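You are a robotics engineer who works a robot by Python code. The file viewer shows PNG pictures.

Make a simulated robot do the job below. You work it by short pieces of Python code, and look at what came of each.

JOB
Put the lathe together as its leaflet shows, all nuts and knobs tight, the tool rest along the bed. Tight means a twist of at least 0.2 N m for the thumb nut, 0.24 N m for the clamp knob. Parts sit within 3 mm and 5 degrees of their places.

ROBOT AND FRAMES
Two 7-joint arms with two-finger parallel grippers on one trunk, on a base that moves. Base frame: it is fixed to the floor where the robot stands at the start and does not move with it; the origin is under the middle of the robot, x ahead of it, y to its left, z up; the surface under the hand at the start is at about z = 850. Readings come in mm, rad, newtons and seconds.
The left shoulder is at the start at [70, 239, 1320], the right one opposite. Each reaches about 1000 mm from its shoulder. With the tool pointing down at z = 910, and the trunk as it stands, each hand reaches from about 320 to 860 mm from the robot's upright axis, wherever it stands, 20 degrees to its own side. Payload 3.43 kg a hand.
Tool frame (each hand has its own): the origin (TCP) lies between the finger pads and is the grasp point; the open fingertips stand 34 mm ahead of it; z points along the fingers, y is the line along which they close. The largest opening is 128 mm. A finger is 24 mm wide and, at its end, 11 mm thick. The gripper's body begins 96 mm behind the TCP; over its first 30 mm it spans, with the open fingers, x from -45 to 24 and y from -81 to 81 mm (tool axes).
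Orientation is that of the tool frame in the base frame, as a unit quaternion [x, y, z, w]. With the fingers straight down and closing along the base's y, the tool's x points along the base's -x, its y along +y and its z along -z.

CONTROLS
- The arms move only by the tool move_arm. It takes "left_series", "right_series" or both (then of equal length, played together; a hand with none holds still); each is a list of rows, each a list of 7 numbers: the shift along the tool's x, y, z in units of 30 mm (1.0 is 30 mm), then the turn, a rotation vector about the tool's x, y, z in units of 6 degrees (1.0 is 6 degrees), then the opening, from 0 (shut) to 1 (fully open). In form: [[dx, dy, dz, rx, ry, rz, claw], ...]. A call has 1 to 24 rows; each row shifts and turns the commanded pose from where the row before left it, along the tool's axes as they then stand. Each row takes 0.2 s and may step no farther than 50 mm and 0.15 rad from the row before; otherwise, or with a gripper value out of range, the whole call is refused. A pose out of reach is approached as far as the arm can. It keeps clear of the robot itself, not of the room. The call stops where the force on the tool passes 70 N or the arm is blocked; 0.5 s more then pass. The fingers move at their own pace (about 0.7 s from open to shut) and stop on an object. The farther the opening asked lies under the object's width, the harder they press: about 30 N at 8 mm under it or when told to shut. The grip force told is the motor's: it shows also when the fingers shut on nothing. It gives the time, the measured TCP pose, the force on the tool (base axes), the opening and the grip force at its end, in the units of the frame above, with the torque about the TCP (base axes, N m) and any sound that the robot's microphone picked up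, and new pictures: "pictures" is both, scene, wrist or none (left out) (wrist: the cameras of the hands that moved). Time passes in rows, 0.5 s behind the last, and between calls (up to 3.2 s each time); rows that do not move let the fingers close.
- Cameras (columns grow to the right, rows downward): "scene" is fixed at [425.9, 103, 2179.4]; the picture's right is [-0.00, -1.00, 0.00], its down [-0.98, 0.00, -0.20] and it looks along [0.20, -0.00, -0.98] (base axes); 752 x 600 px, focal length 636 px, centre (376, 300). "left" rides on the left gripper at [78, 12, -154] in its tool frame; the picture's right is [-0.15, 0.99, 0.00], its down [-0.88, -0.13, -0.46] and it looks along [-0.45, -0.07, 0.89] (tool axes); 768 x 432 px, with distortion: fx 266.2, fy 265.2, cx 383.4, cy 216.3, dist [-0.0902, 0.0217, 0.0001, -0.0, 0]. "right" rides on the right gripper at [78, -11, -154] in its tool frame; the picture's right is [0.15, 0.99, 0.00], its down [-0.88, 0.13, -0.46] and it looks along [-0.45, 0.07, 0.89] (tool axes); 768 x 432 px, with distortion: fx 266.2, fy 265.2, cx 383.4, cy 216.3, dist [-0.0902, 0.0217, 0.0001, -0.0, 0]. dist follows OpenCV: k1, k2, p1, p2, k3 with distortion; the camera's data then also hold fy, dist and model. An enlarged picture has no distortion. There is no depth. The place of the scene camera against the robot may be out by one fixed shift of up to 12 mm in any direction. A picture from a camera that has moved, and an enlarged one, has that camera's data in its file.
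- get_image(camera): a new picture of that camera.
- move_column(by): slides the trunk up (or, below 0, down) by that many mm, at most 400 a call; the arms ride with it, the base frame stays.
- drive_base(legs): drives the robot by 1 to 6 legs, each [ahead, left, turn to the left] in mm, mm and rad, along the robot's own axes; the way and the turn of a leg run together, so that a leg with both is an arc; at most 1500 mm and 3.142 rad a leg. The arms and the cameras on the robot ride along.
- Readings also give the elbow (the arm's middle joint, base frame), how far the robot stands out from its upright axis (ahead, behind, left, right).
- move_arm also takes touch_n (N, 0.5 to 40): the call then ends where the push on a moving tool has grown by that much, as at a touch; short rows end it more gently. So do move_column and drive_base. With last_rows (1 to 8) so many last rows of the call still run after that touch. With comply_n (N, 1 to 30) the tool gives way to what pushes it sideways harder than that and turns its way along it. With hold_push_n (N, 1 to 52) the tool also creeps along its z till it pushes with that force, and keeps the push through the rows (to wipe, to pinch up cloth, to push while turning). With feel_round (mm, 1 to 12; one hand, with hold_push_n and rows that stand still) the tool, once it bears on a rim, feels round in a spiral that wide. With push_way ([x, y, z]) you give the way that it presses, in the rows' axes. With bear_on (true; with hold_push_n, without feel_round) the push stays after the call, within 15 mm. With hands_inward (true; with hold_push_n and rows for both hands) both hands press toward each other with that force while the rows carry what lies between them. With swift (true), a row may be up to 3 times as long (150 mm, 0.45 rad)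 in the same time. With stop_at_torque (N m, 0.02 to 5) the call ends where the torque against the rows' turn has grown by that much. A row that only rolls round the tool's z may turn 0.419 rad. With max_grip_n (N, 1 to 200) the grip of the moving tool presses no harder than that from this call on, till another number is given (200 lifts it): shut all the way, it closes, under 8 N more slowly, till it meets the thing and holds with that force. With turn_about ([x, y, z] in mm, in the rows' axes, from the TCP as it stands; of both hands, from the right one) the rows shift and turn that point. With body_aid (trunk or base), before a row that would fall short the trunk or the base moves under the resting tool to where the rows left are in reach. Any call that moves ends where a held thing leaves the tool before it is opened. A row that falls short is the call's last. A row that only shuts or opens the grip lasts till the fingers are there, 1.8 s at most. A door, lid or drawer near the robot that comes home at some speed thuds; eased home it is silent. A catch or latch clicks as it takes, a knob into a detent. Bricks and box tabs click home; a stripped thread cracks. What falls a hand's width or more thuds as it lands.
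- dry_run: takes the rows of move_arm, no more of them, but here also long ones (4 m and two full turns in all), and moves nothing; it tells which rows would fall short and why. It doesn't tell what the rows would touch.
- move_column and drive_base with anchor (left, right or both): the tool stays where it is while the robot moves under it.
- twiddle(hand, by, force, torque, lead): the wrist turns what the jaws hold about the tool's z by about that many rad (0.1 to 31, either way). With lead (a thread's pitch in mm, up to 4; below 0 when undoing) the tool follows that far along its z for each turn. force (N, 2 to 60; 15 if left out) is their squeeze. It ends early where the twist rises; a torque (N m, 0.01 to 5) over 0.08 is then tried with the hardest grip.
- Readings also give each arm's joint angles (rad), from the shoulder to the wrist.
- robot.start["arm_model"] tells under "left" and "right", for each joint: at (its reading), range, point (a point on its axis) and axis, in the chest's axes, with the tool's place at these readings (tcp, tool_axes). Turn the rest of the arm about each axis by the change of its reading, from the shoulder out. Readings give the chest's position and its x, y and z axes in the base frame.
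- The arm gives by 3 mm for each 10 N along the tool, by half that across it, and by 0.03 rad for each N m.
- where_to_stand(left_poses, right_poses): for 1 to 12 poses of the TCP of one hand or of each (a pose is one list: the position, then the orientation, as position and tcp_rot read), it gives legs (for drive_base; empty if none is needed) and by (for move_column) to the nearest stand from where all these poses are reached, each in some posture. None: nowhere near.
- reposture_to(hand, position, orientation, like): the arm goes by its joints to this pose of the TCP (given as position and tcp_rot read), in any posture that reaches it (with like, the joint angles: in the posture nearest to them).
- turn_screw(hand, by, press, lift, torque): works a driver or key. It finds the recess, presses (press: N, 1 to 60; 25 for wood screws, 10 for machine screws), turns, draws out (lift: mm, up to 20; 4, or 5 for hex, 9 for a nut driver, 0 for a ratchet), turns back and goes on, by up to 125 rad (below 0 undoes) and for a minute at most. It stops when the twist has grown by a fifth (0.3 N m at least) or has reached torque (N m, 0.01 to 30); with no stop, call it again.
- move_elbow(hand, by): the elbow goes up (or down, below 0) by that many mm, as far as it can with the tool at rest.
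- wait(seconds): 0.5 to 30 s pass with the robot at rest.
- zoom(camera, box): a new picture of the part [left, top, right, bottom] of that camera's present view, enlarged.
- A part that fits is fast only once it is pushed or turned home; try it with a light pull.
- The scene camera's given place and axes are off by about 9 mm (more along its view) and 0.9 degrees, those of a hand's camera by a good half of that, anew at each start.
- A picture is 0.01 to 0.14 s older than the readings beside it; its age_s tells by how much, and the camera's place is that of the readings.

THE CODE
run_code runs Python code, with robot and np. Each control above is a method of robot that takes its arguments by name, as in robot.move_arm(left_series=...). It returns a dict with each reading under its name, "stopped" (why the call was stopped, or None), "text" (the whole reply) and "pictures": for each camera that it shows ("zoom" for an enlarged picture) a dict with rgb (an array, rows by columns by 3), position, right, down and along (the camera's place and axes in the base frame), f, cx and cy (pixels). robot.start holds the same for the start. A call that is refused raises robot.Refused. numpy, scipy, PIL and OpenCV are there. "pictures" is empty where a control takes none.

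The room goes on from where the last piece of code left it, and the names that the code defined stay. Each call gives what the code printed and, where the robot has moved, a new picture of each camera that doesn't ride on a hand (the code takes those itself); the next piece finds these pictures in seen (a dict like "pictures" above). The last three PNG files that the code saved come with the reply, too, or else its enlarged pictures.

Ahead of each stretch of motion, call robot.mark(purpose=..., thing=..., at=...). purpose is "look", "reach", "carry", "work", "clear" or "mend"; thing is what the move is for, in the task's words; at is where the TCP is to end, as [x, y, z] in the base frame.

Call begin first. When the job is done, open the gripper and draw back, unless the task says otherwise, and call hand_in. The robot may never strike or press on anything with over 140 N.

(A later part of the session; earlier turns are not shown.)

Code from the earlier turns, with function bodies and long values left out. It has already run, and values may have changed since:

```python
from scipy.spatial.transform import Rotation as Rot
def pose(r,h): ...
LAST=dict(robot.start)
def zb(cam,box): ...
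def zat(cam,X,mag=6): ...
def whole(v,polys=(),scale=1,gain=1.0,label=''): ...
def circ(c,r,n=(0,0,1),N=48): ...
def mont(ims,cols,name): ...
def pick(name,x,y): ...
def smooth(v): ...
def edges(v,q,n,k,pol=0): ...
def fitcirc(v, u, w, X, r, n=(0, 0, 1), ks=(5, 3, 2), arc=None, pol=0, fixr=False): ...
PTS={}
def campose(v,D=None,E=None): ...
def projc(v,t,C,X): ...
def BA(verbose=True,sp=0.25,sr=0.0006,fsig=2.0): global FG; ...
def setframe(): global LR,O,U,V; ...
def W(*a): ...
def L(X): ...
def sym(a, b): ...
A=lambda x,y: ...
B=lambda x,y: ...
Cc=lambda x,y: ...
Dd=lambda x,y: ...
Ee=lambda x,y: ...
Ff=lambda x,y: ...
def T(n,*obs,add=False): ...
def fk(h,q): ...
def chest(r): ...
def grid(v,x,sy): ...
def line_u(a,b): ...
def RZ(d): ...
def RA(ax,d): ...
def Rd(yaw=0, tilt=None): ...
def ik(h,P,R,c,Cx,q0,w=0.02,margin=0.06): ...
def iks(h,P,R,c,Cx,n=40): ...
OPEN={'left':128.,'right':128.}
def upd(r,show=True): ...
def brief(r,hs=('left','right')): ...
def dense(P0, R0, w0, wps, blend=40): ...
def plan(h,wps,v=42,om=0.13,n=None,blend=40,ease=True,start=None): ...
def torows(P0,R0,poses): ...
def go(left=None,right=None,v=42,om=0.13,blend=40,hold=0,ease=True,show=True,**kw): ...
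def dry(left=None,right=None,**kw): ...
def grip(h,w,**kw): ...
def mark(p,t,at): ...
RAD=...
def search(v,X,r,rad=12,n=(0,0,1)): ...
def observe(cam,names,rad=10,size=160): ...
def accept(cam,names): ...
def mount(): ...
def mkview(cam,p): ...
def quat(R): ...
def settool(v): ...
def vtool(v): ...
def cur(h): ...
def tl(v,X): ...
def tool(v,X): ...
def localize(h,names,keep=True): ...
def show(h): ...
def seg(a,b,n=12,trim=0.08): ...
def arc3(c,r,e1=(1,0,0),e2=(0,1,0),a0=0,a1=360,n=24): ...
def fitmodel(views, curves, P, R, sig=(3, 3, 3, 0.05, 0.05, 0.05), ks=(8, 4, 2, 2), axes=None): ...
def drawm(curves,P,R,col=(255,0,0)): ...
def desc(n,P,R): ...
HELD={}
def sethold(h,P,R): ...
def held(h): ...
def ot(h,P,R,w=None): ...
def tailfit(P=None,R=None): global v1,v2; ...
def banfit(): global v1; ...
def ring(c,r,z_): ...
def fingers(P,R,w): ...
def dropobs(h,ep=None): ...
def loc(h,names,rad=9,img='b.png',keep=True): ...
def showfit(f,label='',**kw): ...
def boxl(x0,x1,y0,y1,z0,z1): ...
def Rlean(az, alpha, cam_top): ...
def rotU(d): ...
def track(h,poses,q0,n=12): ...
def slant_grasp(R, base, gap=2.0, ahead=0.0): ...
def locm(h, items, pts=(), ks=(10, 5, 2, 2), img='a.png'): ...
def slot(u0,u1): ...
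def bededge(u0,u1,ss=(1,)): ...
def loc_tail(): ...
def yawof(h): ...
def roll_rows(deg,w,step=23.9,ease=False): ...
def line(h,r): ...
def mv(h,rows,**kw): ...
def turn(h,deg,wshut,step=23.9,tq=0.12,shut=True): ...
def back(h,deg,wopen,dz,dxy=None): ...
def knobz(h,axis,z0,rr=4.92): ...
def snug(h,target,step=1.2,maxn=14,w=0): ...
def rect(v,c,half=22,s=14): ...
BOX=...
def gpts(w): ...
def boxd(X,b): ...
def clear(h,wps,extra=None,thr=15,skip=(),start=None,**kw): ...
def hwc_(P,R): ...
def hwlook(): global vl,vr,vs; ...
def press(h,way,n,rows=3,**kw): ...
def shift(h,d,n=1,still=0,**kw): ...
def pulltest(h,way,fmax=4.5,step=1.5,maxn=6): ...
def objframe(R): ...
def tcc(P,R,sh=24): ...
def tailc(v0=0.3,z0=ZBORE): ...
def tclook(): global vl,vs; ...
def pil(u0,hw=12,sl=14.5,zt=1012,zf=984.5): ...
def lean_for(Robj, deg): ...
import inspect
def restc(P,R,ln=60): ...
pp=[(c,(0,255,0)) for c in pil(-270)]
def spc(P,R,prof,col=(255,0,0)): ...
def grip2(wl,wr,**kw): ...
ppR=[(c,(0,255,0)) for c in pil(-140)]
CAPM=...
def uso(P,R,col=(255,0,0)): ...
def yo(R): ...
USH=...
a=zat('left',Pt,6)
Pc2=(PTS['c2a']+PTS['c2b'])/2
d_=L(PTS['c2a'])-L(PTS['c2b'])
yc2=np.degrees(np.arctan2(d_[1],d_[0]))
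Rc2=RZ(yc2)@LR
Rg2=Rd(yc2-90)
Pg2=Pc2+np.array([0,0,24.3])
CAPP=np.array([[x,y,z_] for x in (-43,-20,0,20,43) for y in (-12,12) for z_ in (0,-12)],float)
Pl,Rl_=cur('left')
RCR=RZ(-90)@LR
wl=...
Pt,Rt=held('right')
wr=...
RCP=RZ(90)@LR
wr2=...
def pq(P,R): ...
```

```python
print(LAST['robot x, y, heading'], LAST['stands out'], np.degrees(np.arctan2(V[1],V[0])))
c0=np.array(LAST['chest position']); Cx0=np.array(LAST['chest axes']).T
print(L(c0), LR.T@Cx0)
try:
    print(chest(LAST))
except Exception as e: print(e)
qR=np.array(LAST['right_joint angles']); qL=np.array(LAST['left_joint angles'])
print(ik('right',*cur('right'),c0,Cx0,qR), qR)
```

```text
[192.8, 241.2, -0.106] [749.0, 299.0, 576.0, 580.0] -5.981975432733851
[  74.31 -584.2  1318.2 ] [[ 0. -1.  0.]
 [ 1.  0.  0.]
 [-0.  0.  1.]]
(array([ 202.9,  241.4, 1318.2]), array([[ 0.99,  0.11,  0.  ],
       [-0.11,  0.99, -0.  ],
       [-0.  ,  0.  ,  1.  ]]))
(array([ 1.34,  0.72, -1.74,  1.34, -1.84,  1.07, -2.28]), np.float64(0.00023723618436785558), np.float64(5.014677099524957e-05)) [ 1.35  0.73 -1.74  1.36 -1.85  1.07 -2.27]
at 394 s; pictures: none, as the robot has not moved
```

```python
qr0=np.array([1.53,-0.1,-1.6,1.5,-1.7,1.45,-0.5]); ql0=np.array([1.5,0.9,-1.6,1.85,1.5,-1.5,1.0])
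tests=[('right','cap1',*ot('right',W(-140,0.2,1055),RCR,0)[:2],qr0),
('right','nutRB',W(-140,31,1070),Rd(0),qr0),('right','nutRF',W(-140,-31,1070),Rd(0),qr0),
('right','n3',W(329.5,-260,893),Rd(0),np.array([1.3,0.9,-1.9,2.3,-2.3,1.4,-1.5])),('right','n3 up',W(329.5,-260,940),Rd(0),np.array([1.3,0.9,-1.9,2.3,-2.3,1.4,-1.5])),
('right','n4',W(723,-264,893),Rd(-30),np.array([1.3,1.3,-1.9,1.8,-2.0,1.2,-1.8])),
('left','cap2',Pg2,Rg2,ql0),('left','cap2 up',Pg2+np.array([0,0,60]),Rg2,ql0),('left','nutLB',W(-270,31,1070),Rd(0),ql0),('left','nutLF',W(-270,-31,1070),Rd(0),ql0),
('left','n1',W(-93.5,-107.7,893),Rd(0),ql0),('left','n2',W(18.4,-212.7,893),Rd(0),ql0),('left','guard',W(-320,140,980),Rd(0),ql0)]
for du in (0,-90,-130,-170):
    print('shift',du)
    for h,nm,P,R,q0 in tests:
        q,e1,e2=ik(h,P,R,c0+du*U,Cx0,q0)
        print('  ',h,nm,np.round(q,2),'ok' if e1<0.5 and e2<0.01 else 'FAIL %.1f %.2f'%(e1,e2))
```

```text
shift 0
   right cap1 [ 1.6  -0.34 -1.64  0.91 -1.56  1.71 -0.24] FAIL 28.2 5.06
   right nutRB [ 1.56 -0.29 -1.6   0.93 -1.56  1.55 -1.93] ok
   right nutRF [ 1.57 -0.23 -1.6   1.21 -1.56  1.54 -1.71] ok
   right n3 [ 1.34  0.95 -2.05  2.45 -2.18  1.28 -1.52] FAIL 6.6 0.81
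   right n3 up [ 1.65  0.88 -2.28  2.45 -2.    1.13 -1.51] FAIL 23.0 3.14
   right n4 [ 1.31  1.7  -1.89  1.85 -1.72  1.   -2.43] ok
   left cap2 [ 1.17  0.92 -1.81  2.39  0.98 -1.39  1.58] ok
   left cap2 up [ 1.29  0.94 -1.77  2.45  1.15 -1.44  1.58] FAIL 6.4 0.87
   left nutLB [ 1.55  0.92 -1.58  1.69  1.56 -1.55  0.78] ok
   left nutLF [ 1.55  1.02 -1.58  1.92  1.55 -1.55  0.89] ok
   left n1 [ 1.27  0.7  -1.74  2.06  1.19 -1.37  1.42] ok
   left n2 [ 1.21  0.42 -1.79  2.23  1.08 -1.5   1.86] ok
   left guard [ 1.43  0.72 -1.6   1.12  1.53 -1.41  0.41] ok
shift -90
   right cap1 [ 1.6  -0.17 -1.64  1.2  -1.56  1.72 -0.21] ok
   right nutRB [ 1.57 -0.05 -1.61  1.25 -1.56  1.54 -1.85] ok
   right nutRF [ 1.57 -0.   -1.61  1.49 -1.56  1.53 -1.65] ok
   right n3 [ 1.3   1.25 -1.99  2.43 -2.17  1.22 -1.83] ok
   right n3 up [ 1.58  1.26 -2.15  2.45 -2.    1.22 -1.87] FAIL 11.4 1.55
   right n4 [ 1.32  1.68 -1.9   1.57 -1.54  0.99 -2.75] ok
   left cap2 [ 1.17  0.66 -1.81  2.35  1.   -1.47  1.79] ok
   left cap2 up [ 1.28  0.66 -1.75  2.44  1.15 -1.52  1.83] ok
   left nutLB [ 1.55  0.77 -1.58  1.73  1.55 -1.55  0.96] ok
   left nutLF [ 1.55  0.86 -1.58  1.95  1.55 -1.55  1.1 ] ok
   left n1 [ 1.27  0.48 -1.74  1.98  1.2  -1.4   1.56] ok
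   left n2 [ 1.21  0.2  -1.77  2.08  1.13 -1.51  1.93] ok
   left guard [ 1.43  0.63 -1.61  1.2   1.51 -1.42  0.59] ok
shift -130
   right cap1 [ 1.61 -0.07 -1.64  1.32 -1.56  1.72 -0.19] ok
   right nutRB [ 1.57  0.05 -1.61  1.35 -1.56  1.54 -1.84] ok
   right nutRF [ 1.58  0.09 -1.61  1.58 -1.57  1.53 -1.65] ok
   right n3 [ 1.33  1.35 -2.01  2.39 -2.13  1.17 -1.98] ok
   right n3 up [ 1.45  1.4  -1.98  2.45 -2.01  1.26 -2.02] FAIL 1.1 0.15
   right n4 [ 1.32  1.66 -1.9   1.42 -1.45  1.   -2.89] ok
   left cap2 [ 1.18  0.55 -1.81  2.32  1.02 -1.49  1.86] ok
   left cap2 up [ 1.28  0.54 -1.75  2.4   1.16 -1.54  1.91] ok
   left nutLB [ 1.55  0.7  -1.57  1.73  1.55 -1.56  1.04] ok
   left nutLF [ 1.55  0.78 -1.57  1.95  1.55 -1.56  1.18] ok
   left n1 [ 1.27  0.39 -1.74  1.93  1.21 -1.41  1.6 ] ok
   left n2 [ 1.21  0.1  -1.77  1.99  1.15 -1.51  1.94] ok
   left guard [ 1.44  0.57 -1.61  1.22  1.5  -1.43  0.65] ok
shift -170
   right cap1 [ 1.61  0.03 -1.64  1.43 -1.56  1.72 -0.18] ok
   right nutRB [ 1.58  0.14 -1.61  1.44 -1.56  1.53 -1.84] ok
   right nutRF [ 1.58  0.18 -1.62  1.67 -1.57  1.53 -1.66] ok
   right n3 [ 1.35  1.44 -2.01  2.33 -2.08  1.13 -2.13] ok
   right n3 up [ 1.45  1.5  -1.96  2.4  -1.97  1.24 -2.18] ok
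   right n4 [ 2.03  1.68 -2.51  1.32 -1.52  1.09 -2.94] FAIL 7.0 2.01
   left cap2 [ 1.18  0.44 -1.8   2.27  1.04 -1.51  1.91] ok
   left cap2 up [ 1.28  0.43 -1.74  2.35  1.18 -1.55  1.97] ok
   left nutLB [ 1.55  0.62 -1.57  1.72  1.55 -1.56  1.1 ] ok
   left nutLF [ 1.55  0.69 -1.57  1.94  1.55 -1.56  1.25] ok
   left n1 [ 1.27  0.29 -1.73  1.87  1.22 -1.43  1.63] ok
   left n2 [ 1.21  0.01 -1.76  1.9   1.17 -1.51  1.94] ok
   left guard [ 1.44  0.51 -1.61  1.22  1.5  -1.43  0.72] ok
at 394 s; pictures: none, as the robot has not moved
```

```python
S=140*U
wl=[(Pl+np.array([0,0,45.]),Rl_,24),(W(-120,-90,1092),Rd(0),30),(W(-50,-200,1000),Rg2,38),(Pg2+S+np.array([0,0,62.]),Rg2,40)]
wr=[ot('right',Pt+np.array([0,0,45.])-8*V,Rt,0),ot('right',W(400,20,1030),RZ(-20)@LR,0),ot('right',W(300,-20,1085),RZ(-45)@LR,0),ot('right',W(0,0.2,1080),RCR,0)]
clear('left',wl); clear('right',wr,extra=CAPP); dry(left=wl,right=wr)
mark('clear','upper shell',wl[0][0])
grip('left',22)
mark('carry','bearing cap',ot('right',W(-140,0.2,1024.5),RCR)[0])
r=go(left=wl,right=wr)
if not r['stopped']:
    r=robot.drive_base(legs=[[0,140,0]]); upd(r)
print(LAST['robot x, y, heading'])
show('left'); show('right')
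```

```text
clearance [(('finger', 'bossR'), (-5.2, [-140.0, -0.0, 1054.0])), (('finger', 'pR'), (7.9, [-140.0, -0.0, 1054.0])), (('finger', 'spin'), (7.9, [-140.0, -0.0, 1054.0]))]
clearance [(('part', 'table'), (3.0, [414.0, 132.0, 890.0])), (('finger', 'table'), (5.4, [414.0, 132.0, 890.0]))]
every row is in reach
t 394.6 stopped: None {"left joints allow a turn about the tool's z of": [4.014, -1.92], 'stops so far': '1, the hardest at 78 N'}
  left L [-140.93   -1.06 1048.3 ] z [-0.006, -0.002, -1.0] yaw -0.78 F [-0.38 -0.24  0.  ] T [-0.01 -0.03  0.01] w 22.0 g 0.0 q [ 1.53  0.74 -1.6   1.86  1.52 -1.53  1.11]
t 399.3 stopped: None {"left joints allow a turn about the tool's z of": [5.411, -1.222], "right joints allow a turn about the tool's z of": [3.142, -2.793], 'stops so far': '1, the hardest at 78 N'}
  left L [ -17.8  -229.07  945.8 ] z [0.0, -0.002, -1.0] yaw 1.28 F [ 0.2   0.02 -0.8 ] T [-0.02 -0.02  0.01] w 39.8 g 0.0 q [ 1.27  0.5  -1.74  2.39  1.16 -1.55  1.94]
  right L [  -9.79    0.62 1105.8 ] z [0.211, 0.002, -0.977] yaw -90.31 F [ 0.39 -0.86 -1.5 ] T [-0.01  0.03  0.01] w 85.3 g 29.9 q [ 1.63 -0.03 -1.61  1.38 -1.55  1.75 -0.17]
t 401.4 stopped: None {'stops so far': '1, the hardest at 78 N'}
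  left L [-154.11 -228.37  947.1 ] z [0.0, -0.002, -1.0] yaw 1.28 F [ 0.06 -0.6  -0.1 ] T [-0.01  0.01 -0.01] w 39.8 g 0.0 q [ 1.27  0.5  -1.74  2.39  1.16 -1.55  1.94]
  right L [-145.16    0.01 1106.1 ] z [0.212, 0.003, -0.977] yaw -90.41 F [ 0.05 -0.5  -1.9 ] T [0.01 0.02 0.  ] w 85.3 g 30.3 q [ 1.63 -0.03 -1.61  1.38 -1.55  1.75 -0.17]
[208.1, 377.5, -0.106]
left at [-153.27 -228.03  947.49] z [-0.0002, -0.0011, -1.0] yaw 1.25
right at [-144.32    0.61 1106.44] z [0.2136, 0.0018, -0.9769] yaw -90.35
at 401 s; pictures: scene
```

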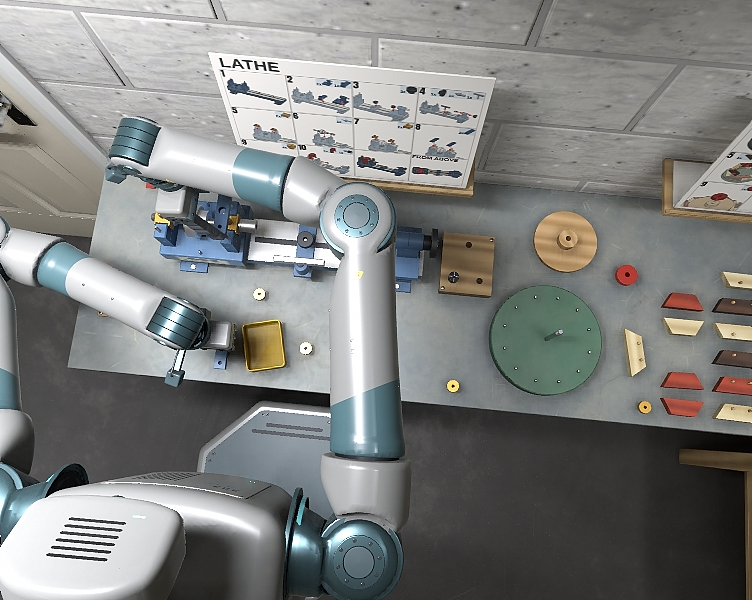

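```python
PTS['usL']=W(-270,0.2,1028.8); PTS['usR']=W(-140,0.2,1028.8); RAD['usL']=RAD['usR']=1.95
loc('right',['sRF','sRB','sLF','sLB','n1','kn1'])
Pt,Rt=held('right'); print(L(Pt),yo(Rt))
a=zat('right',Pt,3.3)
Pf,Rf=fitmodel([a],CAPM[4:]+CAPM[:2],Pt,Rt,sig=(1,1,.02,.0003,.0003,.02),ks=(5,3,2))[:2]
print(L(Pf),yo(Rf))
loc('left',['c2a','c2b','n1','n2'],img='c.png')
b=zat('left',Pc2,4)
studs=[(circ(PTS[k],3),(0,255,0)) for k in ('sRF','sRB','sLF','sLB')]
mont([whole(a,drawm(CAPM,Pf,Rf)+studs,scale=1.5,gain=1.3),whole(b,drawm(CAPM,Pc2,Rc2),scale=1.5)],1,'a.png')
for k in ('sRF','sRB','sLF','sLB'): print(k,L(PTS[k]))
```

```text
loc right ('sRB', 'n1') chi2 6.1 [ 1.35  0.77  0.48  0.44  1.14 -0.19]
right at [-145.68    0.86 1106.1 ] z [0.2123, 0.001, -0.9772] yaw -90.31
[-137.12    0.83 1079.89] -90.15204427802757
  fit dx [ 0.07 -0.16 -0.  ] drot(deg) [-0.    0.   -0.02] med err 0.16
[-137.28    0.77 1079.89] -90.1682591431201
loc left ('c2b', 'n2') chi2 0.5 [-0.36  0.05  0.23  0.01 -0.32 -0.14]
left at [-152.91 -227.98  947.35] z [0.0002, -0.0011, -1.0] yaw 1.27
sRF [-139.91  -30.81 1038.75]
sRB [-139.93   31.18 1038.75]
sLF [-269.93  -30.75 1038.74]
sLB [-269.95   31.16 1038.74]
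at 401 s; pictures: b.png, c.png, a.png
```

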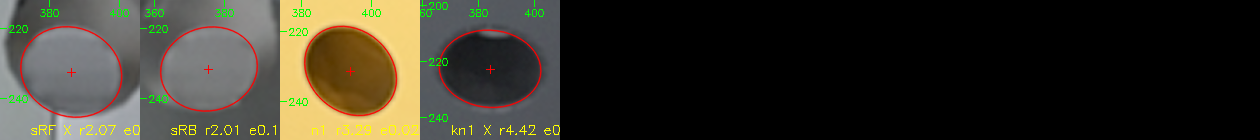

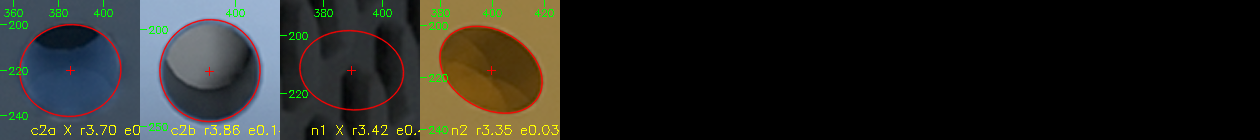

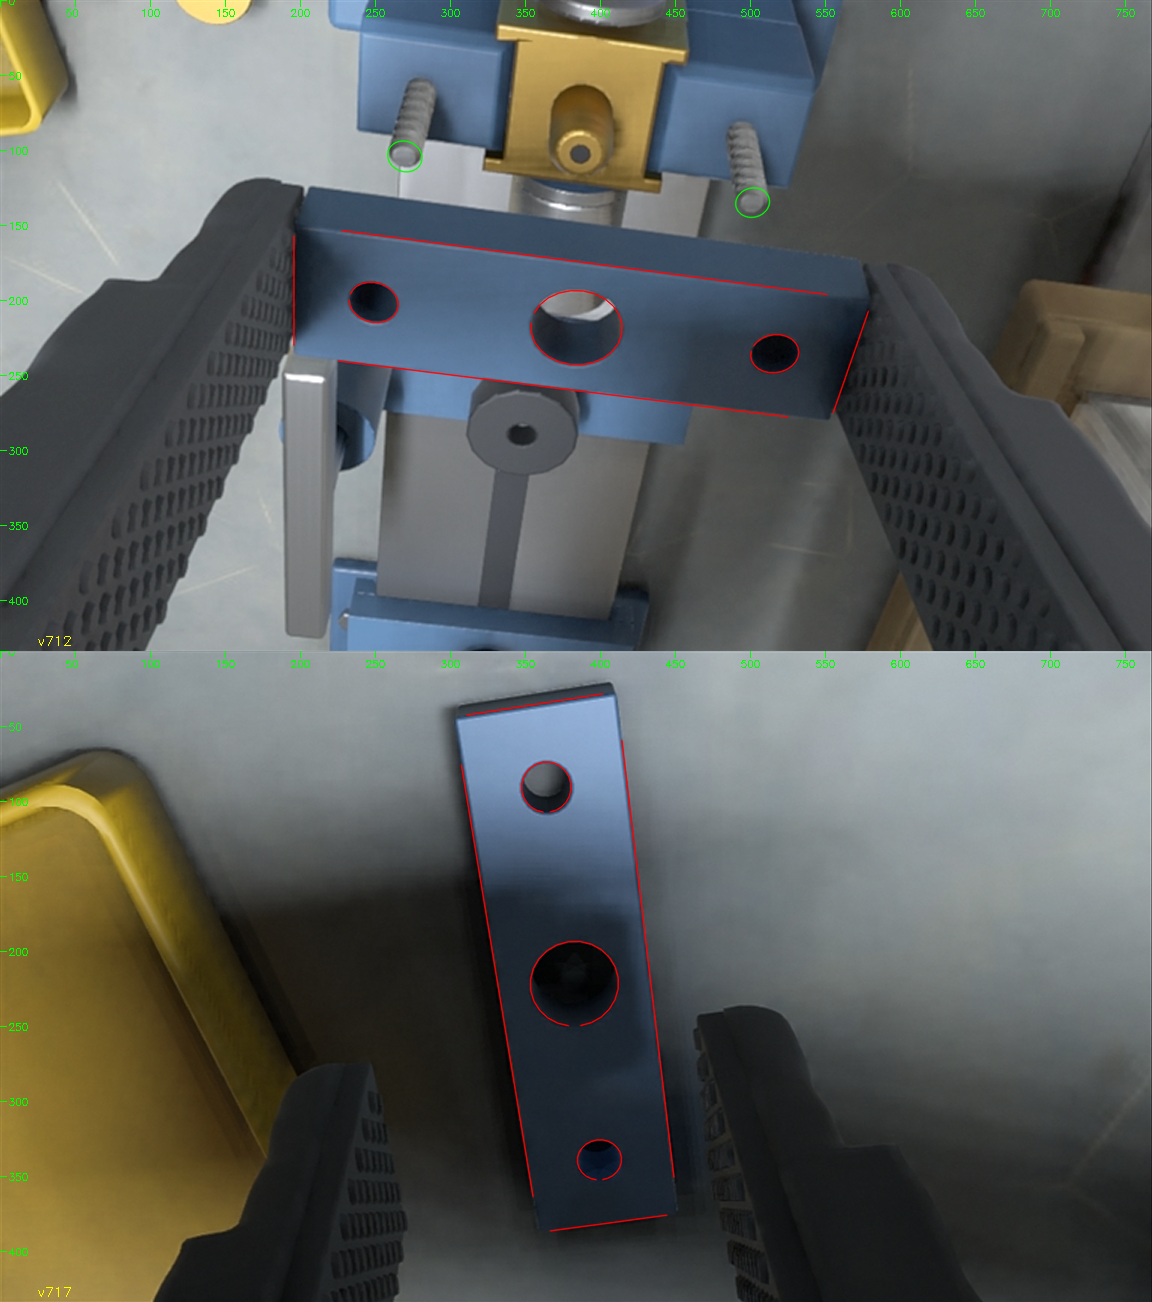

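```python
sethold('right',Pf,Rf)
wr=[ot('right',W(-139.7,0.2,1066),RCR,0),ot('right',W(-139.7,0.2,1054),RCR,0)]
wl=[(Pg2+np.array([0,0,30.]),Rg2,38),(Pg2,Rg2,36)]
r=go(left=wl,right=wr,v=16,blend=8)
loc('right',['n1','n2','sLF','sLB','usL'])
Pt,Rt=held('right'); print(L(Pt),yo(Rt))
a=zat('right',Pt-np.array([0,0,15.]),3.6)
b=zat('left',Pc2,3.3)
def studc(k):
    c=PTS[k]; return [(circ(c-np.array([0,0,dz]),3),(0,255,0)) for dz in (1,14,26.2)]
mont([whole(a,drawm(CAPM,Pt,Rt)+studc('sRF')+studc('sRB')+ppR,scale=2,gain=1.3),whole(b,drawm(CAPM,Pc2,Rc2),scale=1)],1,'a.png')
```

```text
t 403.2 stopped: None {"left joints allow a turn about the tool's z of": [5.411, -1.396], "right joints allow a turn about the tool's z of": [3.142, -2.793], 'stops so far': '1, the hardest at 78 N'}
  left L [-158.61 -229.54  884.4 ] z [0.0, 0.0, -1.0] yaw 1.28 F [-0.36  0.57  4.2 ] T [0.03 0.08 0.  ] w 35.8 g 0.0 q [ 1.17  0.52 -1.81  2.31  1.01 -1.5   1.88]
  right L [-148.13   -0.5  1080.3 ] z [0.212, 0.003, -0.977] yaw -90.41 F [ 1.22 -0.17 -2.1 ] T [0.02 0.02 0.  ] w 85.3 g 30.3 q [ 1.59 -0.04 -1.64  1.37 -1.57  1.72 -0.16]
loc right ('n1', 'n2') chi2 1.1 [-0.08  0.23  0.88  0.04  0.1   0.06]
right at [-148.66   -0.36 1080.65] z [0.213, 0.0024, -0.977] yaw -90.36
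[-140.25   -0.42 1054.44] -90.19282018081263
at 403 s; pictures: scene, b.png, a.png
```

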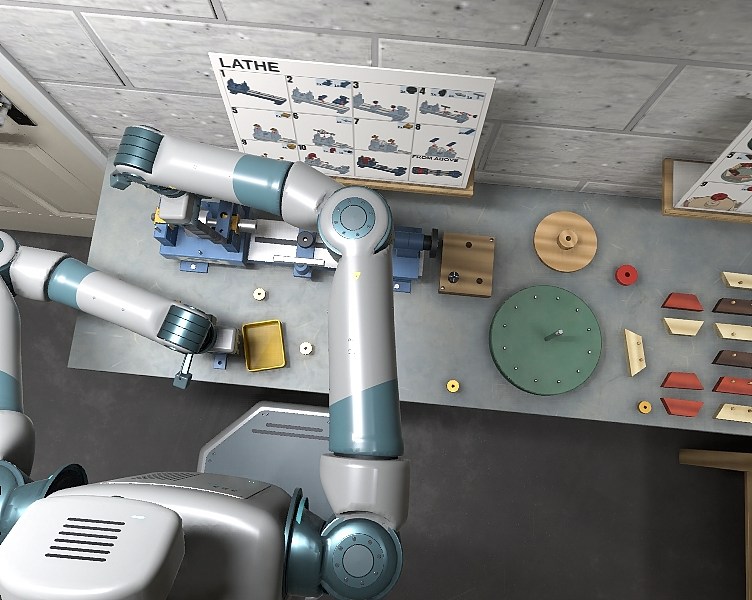

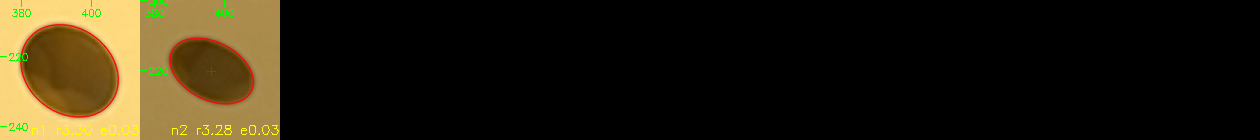

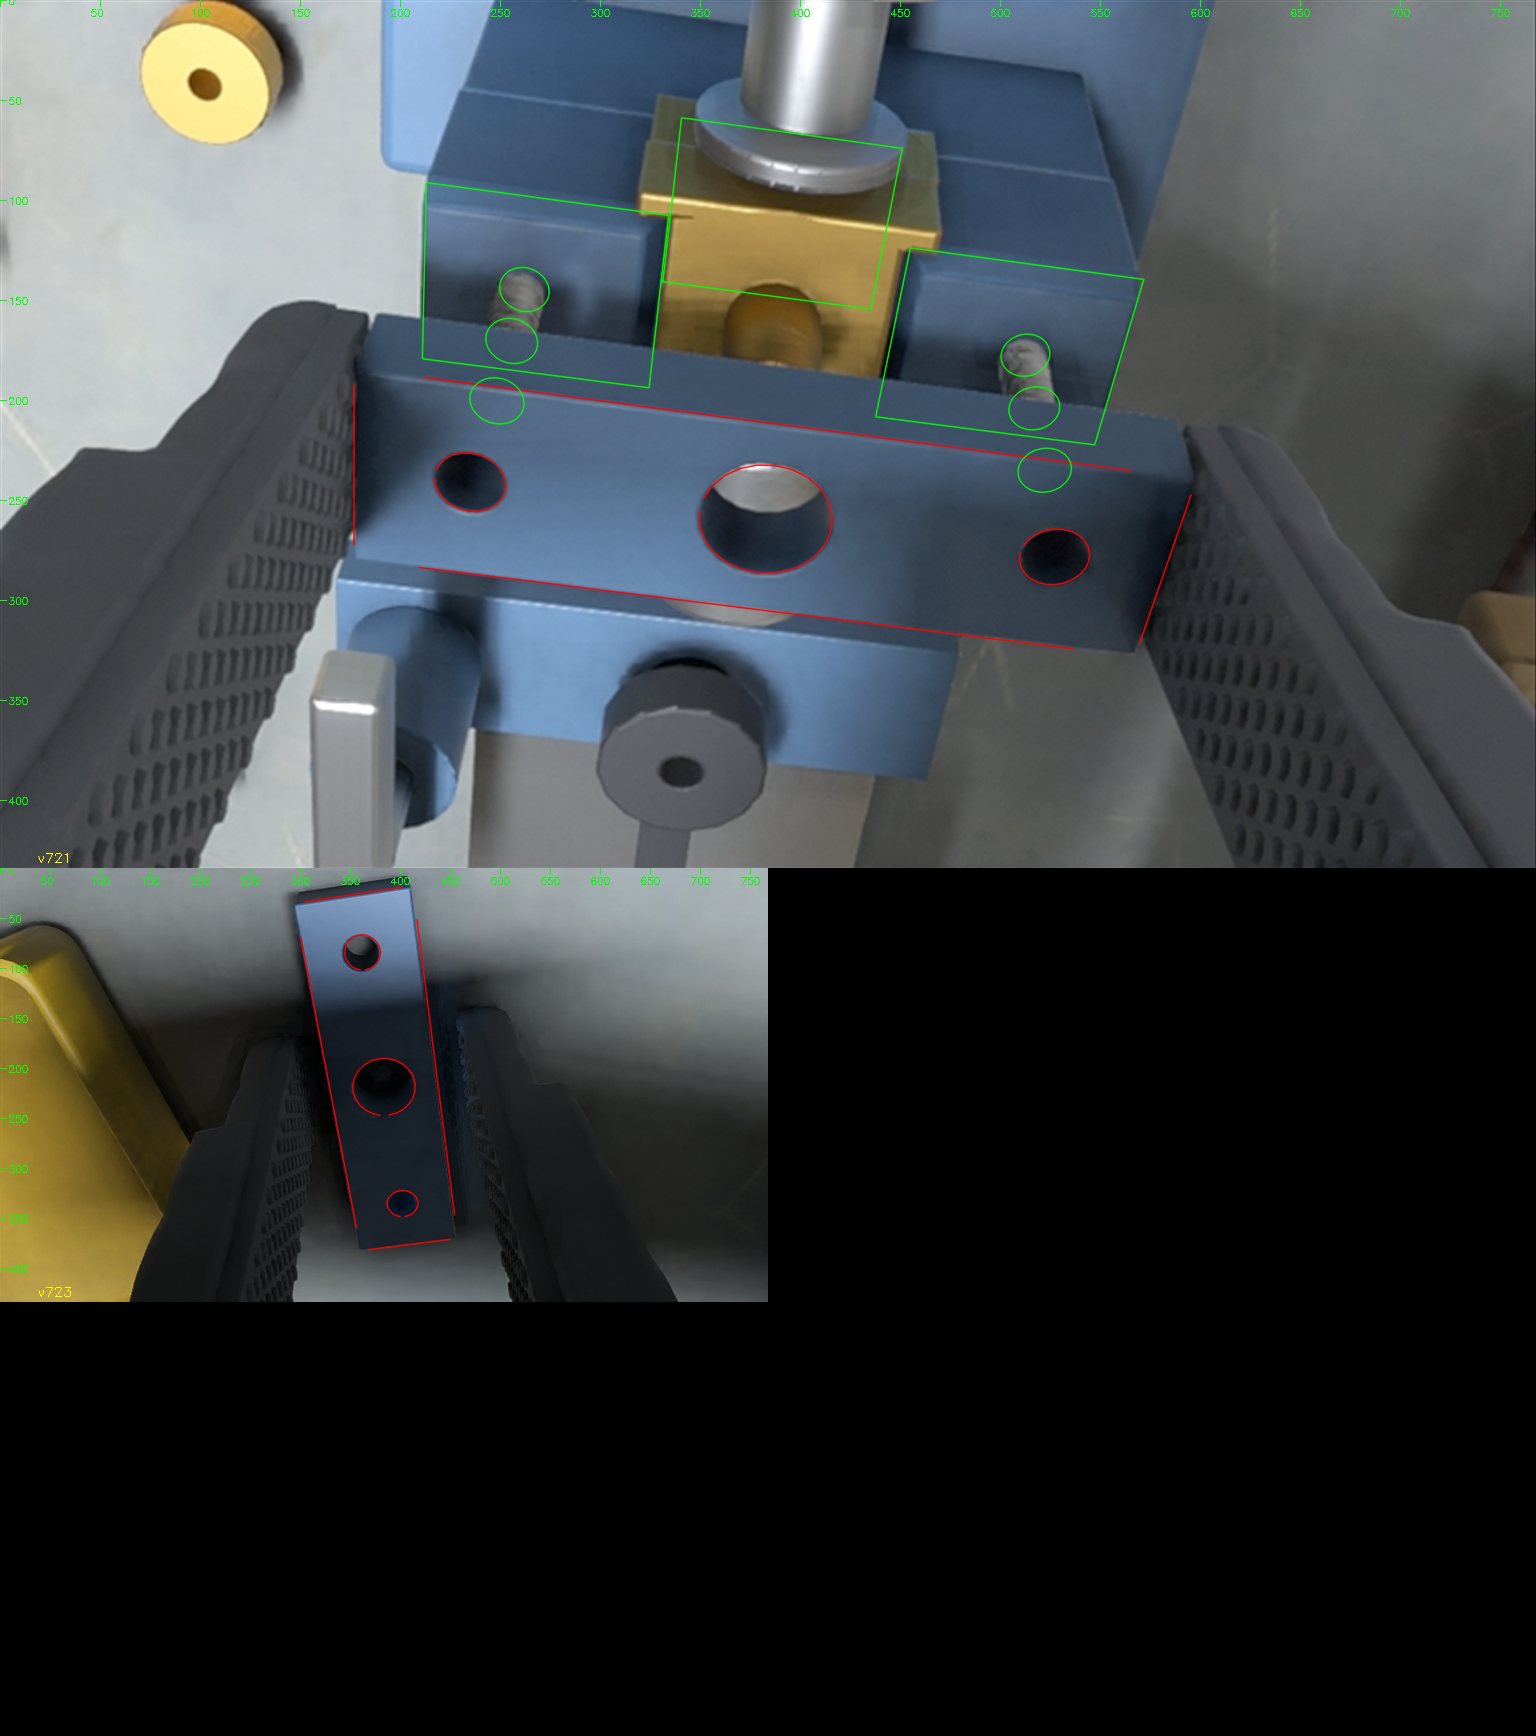

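```python
Rl_=pose(LAST,'left')[1]; a_=Rl_.T@np.array([0,0,2.0])/30
Rr_=pose(LAST,'right')[1]; b_=Rr_.T@(np.array([0,0,-31.5])+0.2*U)/30
n=8
r=robot.move_arm(left_series=[[*a_,0,0,0,36/128]]+[[0]*6+[36/128]]*(n-1),right_series=[[*(b_/n),0,0,0,0]]*n,touch_n=8)
upd(r,False); line('left',r); line('right',r)
loc('right',['n1','n2'])
Pt,Rt=held('right'); print(L(Pt),yo(Rt))
a=zat('right',Pt-np.array([0,0,5.]),3.6)
mont([whole(a,drawm(CAPM,Pt,Rt)+studc('sRF')+studc('sRB')+ppR,scale=2,gain=1.3)],1,'a.png')
```

```text
t 405.1 yaw 1.3 L [-159.83 -229.47  885.8 ] F [-0.11  1.09  0.8 ] Tz 0.01 w 35.8 g 0  
   t 405.1 yaw -90.4 L [-148.25   -1.22 1050.5 ] F [0.39 0.14 3.5 ] Tz 0.00 w 85.3 g 30  
loc right ('n1', 'n2') chi2 1.9 [0.17 0.27 0.42 0.21 0.4  0.09]
right at [-148.13   -0.57 1050.65] z [0.2128, 0.0017, -0.9771] yaw -90.34
[-139.72   -0.65 1024.44] -90.1855149967214
at 405 s; pictures: scene, b.png, a.png
```

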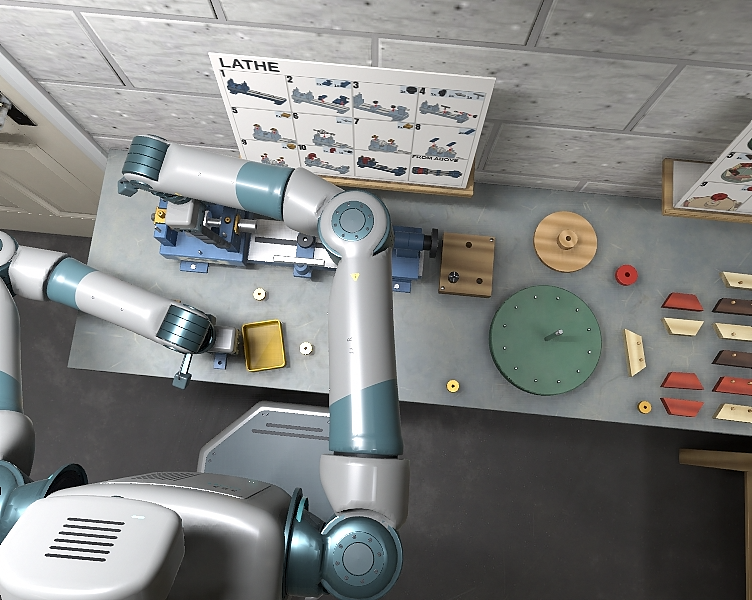

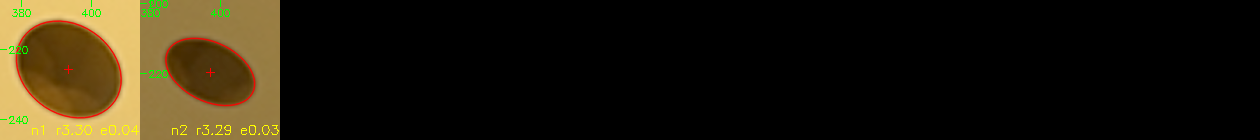

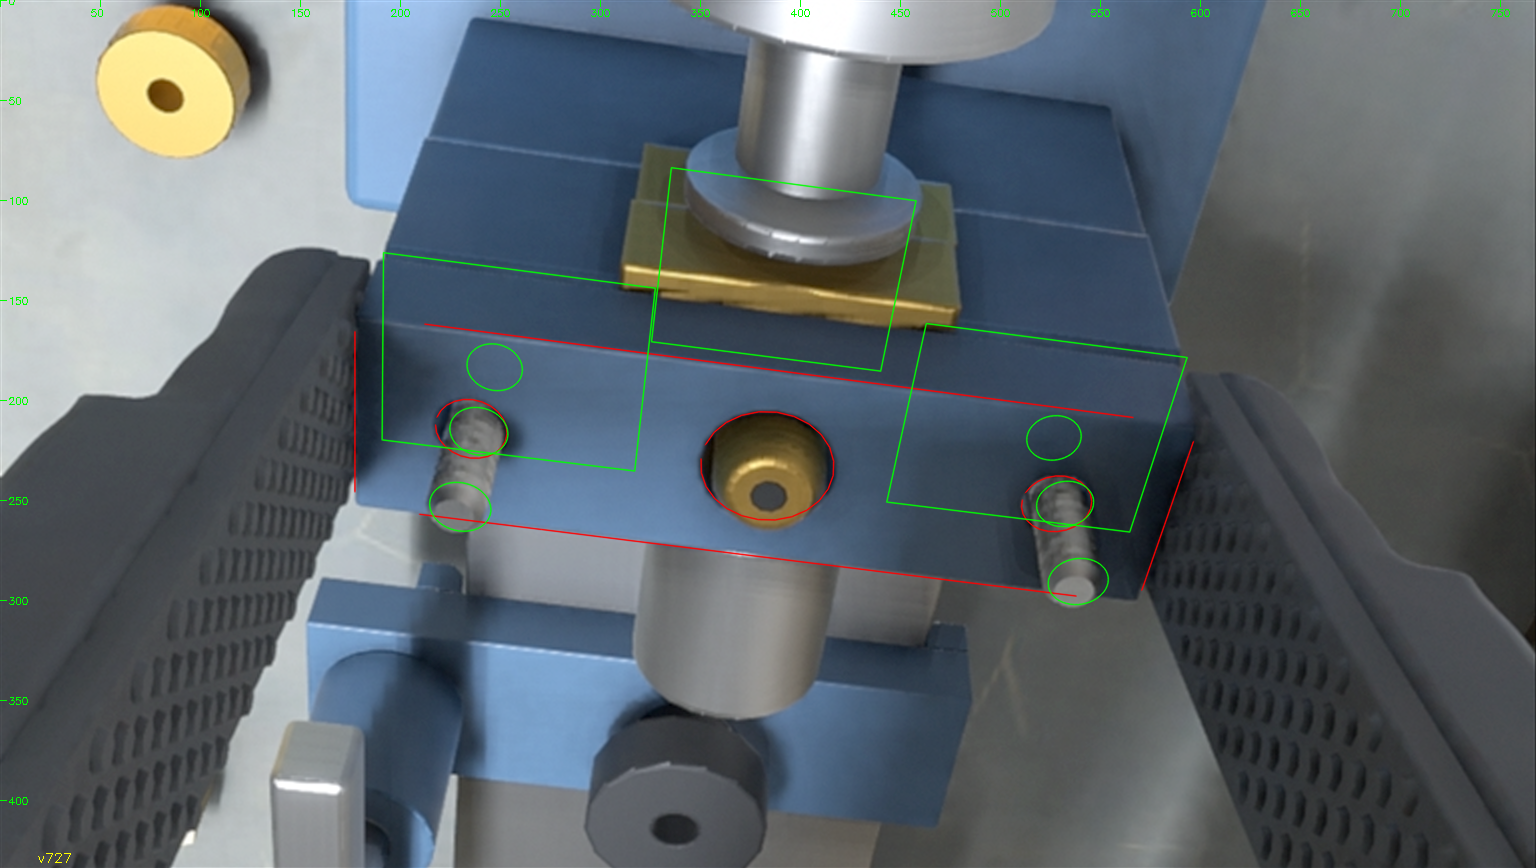

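```python
from scipy.spatial import cKDTree
def both(wl,wr,n=40):
    pl_=plan('left',wl,n=n)[1]; pr_=plan('right',wr,n=n)[1]; best=(1e9,0)
    for i,((P1,R1,w1),(P2,R2,w2)) in enumerate(zip(pl_,pr_)):
        g1=gpts(w1); g2=gpts(w2)
        f=lambda g: np.concatenate([x[1] if isinstance(x,tuple) else x for x in (g.values() if isinstance(g,dict) else g)])
        d=cKDTree(f(g1)@R1.T+P1).query(f(g2)@R2.T+P2)[0].min()
        if d<best[0]: best=(d,i)
    print('hands apart %.0f at %d/%d'%(*best,n))
mark('clear','bearing cap',cur('right')[0]+np.array([0,0,60.]))
Rl_=pose(LAST,'left')[1]; a_=Rl_.T@(0.8*U+0.6*V)/30
r=robot.move_arm(left_series=[[*a_,0,0,0,30/128],[0]*6+[0]],right_series=[[0]*6+[100/128]]*2)
OPEN['left']=0; OPEN['right']=100; upd(r,False); line('left',r); line('right',r)
BOX['capR']=(-152,-128,-43,43,1012,1024.5)
b=zat('left',Pc2,3.3)
Pl,Rl_=cur('left'); P0=Pc2+Rl_[:,1]*((Pl-Pc2)@Rl_[:,1])
CAPH=[CAPM[2],CAPM[3],CAPM[4],CAPM[5],CAPM[6],seg((-42,-12,0),(-16,-12,0)),seg((-42,12,0),(-16,12,0))]
Pf,Rf=fitmodel([b],CAPH,P0,Rc2,sig=(2,2,.02,.0003,.0003,.02),ks=(8,4,2))[:2]
sethold('left',Pf,Rf); print(L(Pf),yo(Rf),HELD['left'])
mont([whole(b,drawm(CAPH,Pf,Rf),scale=1.5,gain=1.5)],1,'a.png')
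for k in ('c2a','c2b'): PTS.pop(k)
Pr,Rr_=cur('right')
for k in ('n1','n2','n3','n4'): print(k,L(PTS[k]))
Gn3=PTS['n3']+np.array([0,0,23.]); Rn3=Rd(-20)
wr=[(Pr+np.array([0,0,55.]),Rr_,98),(W(60,-110,1095),Rd(-60),60),(W(300,-235,965),Rn3,42),(Gn3+np.array([0,0,45.]),Rn3,42),(Gn3+np.array([0,0,24.]),Rn3,42)]
RCL=RZ(90)@LR
wl=[(Pl+np.array([0,0,45.]),Rl_,0),ot('left',W(-215,-165,985),RCL,0),ot('left',W(-265,-80,1082),RCL,0),ot('left',W(-270,0.2,1078),RCL,0),ot('left',W(-270,0.2,1056),RCL,0)]
clear('left',wl,extra=CAPP); clear('right',wr+[(Gn3,Rn3,40)]); both(wl,wr); dry(left=wl,right=wr+[(Gn3,Rn3,40)])
```

```text
t 407.1 yaw 1.4 L [-159.03 -227.48  886.8 ] F [ 0.82 -0.12 -0.2 ] Tz 0.04 w 23.6 g 30  
   t 407.1 yaw -90.2 L [-148.73    0.44 1050.8 ] F [ 0.63  0.67 -0.2 ] Tz -0.01 w 100.4 g 0  
  fit dx [-0.01 -0.19 -0.  ] drot(deg) [ 0.    0.   -0.09] med err 0.39
[-158.42 -228.48  860.24] 91.17544580605183 (array([ 0.63, -0.19, 26.35]), array([[-1., -0.,  0.],
       [-0.,  1., -0.],
       [-0., -0., -1.]]))
n1 [ -93.46 -107.45  868.44]
n2 [  18.26 -212.5   868.44]
n3 [ 329.26 -260.1   868.45]
n4 [ 723.04 -264.37  868.43]
clearance [(('part', 'table'), (3.8, [-159.0, -228.0, 891.0])), (('finger', 'table'), (8.0, [-159.0, -228.0, 891.0])), (('part', 'sLB'), (12.9, [-270.0, 1.0, 1082.0])), (('part', 'sLF'), (13.2, [-270.0, 1.0, 1082.0]))]
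clearance [(('finger', 'capR'), (5.8, [-148.0, 1.0, 1055.0])), (('finger', 'pR'), (9.1, [-148.0, 1.0, 1055.0])), (('finger', 'table'), (9.1, [329.0, -260.0, 891.0])), (('finger', 'sRF'), (14.6, [-148.0, 1.0, 1071.0]))]
hands apart 37 at 10/40
every row is in reach
at 407 s; pictures: scene, a.png
```

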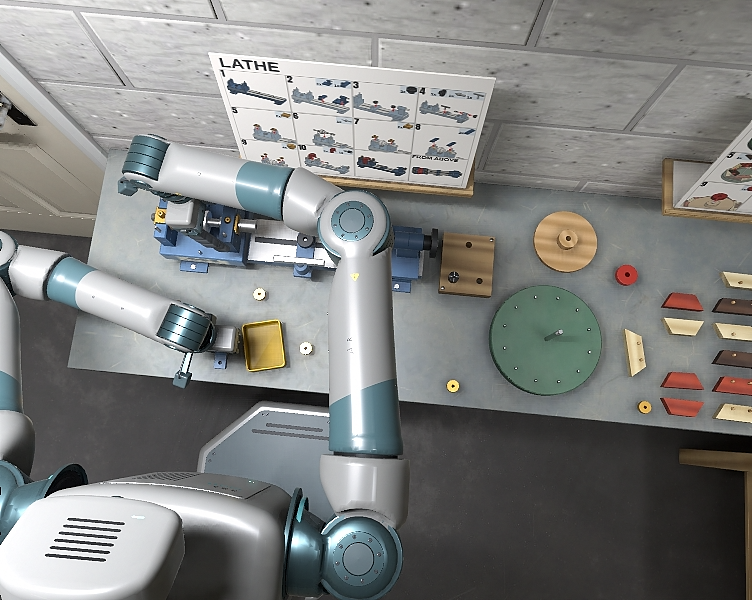

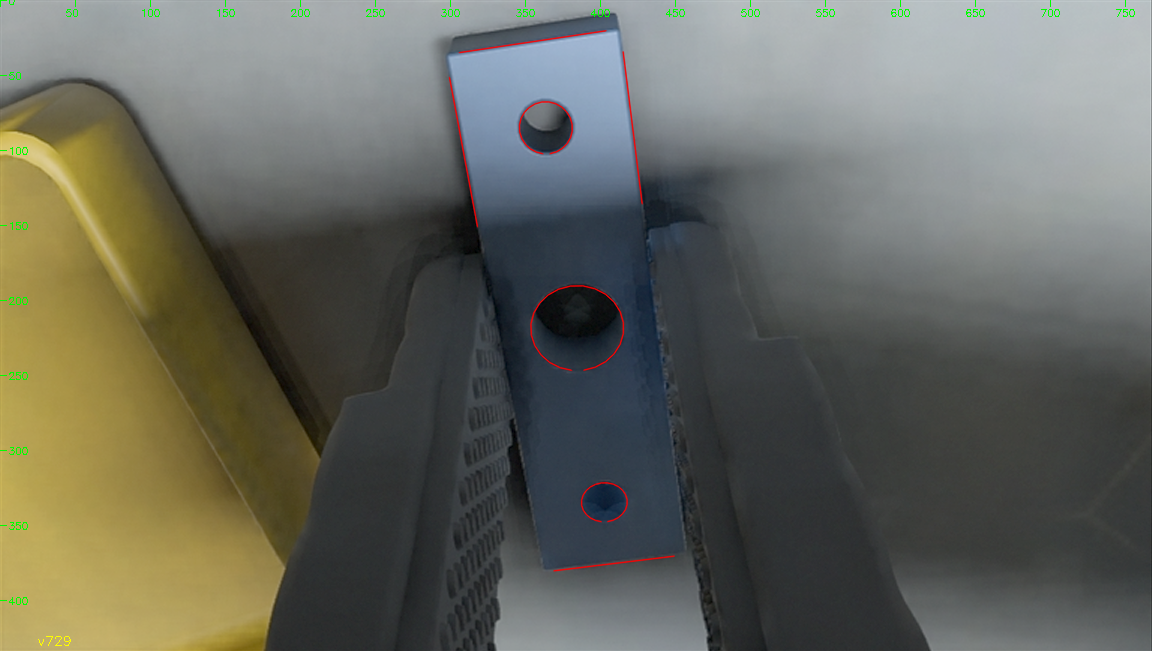

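```python
wr=[(Pr+np.array([0,0,55.]),Rr_,98),(W(50,-30,1105),Rd(-80),70),(W(190,-135,1060),Rd(-45),50),(W(305,-238,962),Rn3,42),(Gn3+np.array([0,0,45.]),Rn3,42),(Gn3+np.array([0,0,24.]),Rn3,42)]
wl=[(Pl+np.array([0,0,45.]),Rl_,0),ot('left',W(-235,-185,965),RCL,0),ot('left',W(-268,-85,1082),RCL,0),ot('left',W(-270,0.2,1078),RCL,0),ot('left',W(-270,0.2,1056),RCL,0)]
clear('left',wl,extra=CAPP); clear('right',wr); both(wl,wr); dry(left=wl,right=wr)
mark('carry','bearing cap',ot('left',W(-270,0.2,1024.5),RCL)[0])
r=go(left=wl,right=wr)
loc('left',['sRF','sRB','usR','n1','gh'])
Pt,Rt=held('left'); print(L(Pt),yo(Rt))
a=zat('left',Pt-np.array([0,0,8.]),3)
loc('right',['n3','hole','n4'],img='c.png')
b=zat('right',PTS['n3'],6)
def nutc(P,col=(255,0,0)): return [(circ(P,3.3),col),(circ(P,13),col),(circ(P-np.array([0,0,12.]),13),(0,255,0)),(circ(P-np.array([0,0,20.]),8),(0,255,255))]
mont([whole(a,drawm(CAPM,Pt,Rt)+studc('sLF')+studc('sLB')+pp,scale=2,gain=1.3),whole(b,nutc(PTS['n3']))],1,'a.png')
```

```text
clearance [(('part', 'table'), (3.8, [-159.0, -228.0, 891.0])), (('finger', 'table'), (8.0, [-159.0, -228.0, 891.0])), (('part', 'sLB'), (12.9, [-270.0, 1.0, 1082.0])), (('part', 'sLF'), (13.2, [-270.0, 1.0, 1082.0]))]
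clearance [(('finger', 'capR'), (5.8, [-148.0, 1.0, 1055.0])), (('finger', 'pR'), (9.1, [-148.0, 1.0, 1055.0])), (('finger', 'sRF'), (14.6, [-148.0, 1.0, 1071.0]))]
hands apart 96 at 5/40
every row is in reach
t 412.1 stopped: None {"left joints allow a turn about the tool's z of": [4.014, -1.745], "right joints allow a turn about the tool's z of": [4.712, -1.222], 'stops so far': '1, the hardest at 78 N'}
  left L [-269.68    0.33 1083.3 ] z [0.002, -0.004, -1.0] yaw 0.14 F [-0.25 -0.53 -1.5 ] T [-0.02 -0.   -0.02] w 23.9 g 30.3 q [ 1.55  0.73 -1.55  1.85  1.55 -1.57  1.13]
  right L [ 329.8  -259.81  912.4 ] z [0.004, -0.002, -1.0] yaw -20.03 F [-0.02  0.2  -0.4 ] T [0.01 0.02 0.02] w 42.1 g 0.0 q [ 1.15  1.4  -1.76  2.4  -2.09  1.23 -1.69]
loc left ('sRF', 'sRB', 'usR', 'n1') chi2 8.4 [-0.42 -0.76  0.53 -0.23 -0.29 -0.3 ]
left at [-268.89   -0.23 1082.97] z [0.0022, -0.0031, -1.0] yaw 0.14
[-268.64   -0.95 1056.63] 89.98343316245739
loc right ('n3',) chi2 1.7 [ 0.36 -0.81  0.22  0.59  0.31  0.18]
right at [ 329.65 -259.17  912.32] z [0.0022, -0.0023, -1.0] yaw -20.03
at 412 s; pictures: scene, b.png, c.png, a.png
```

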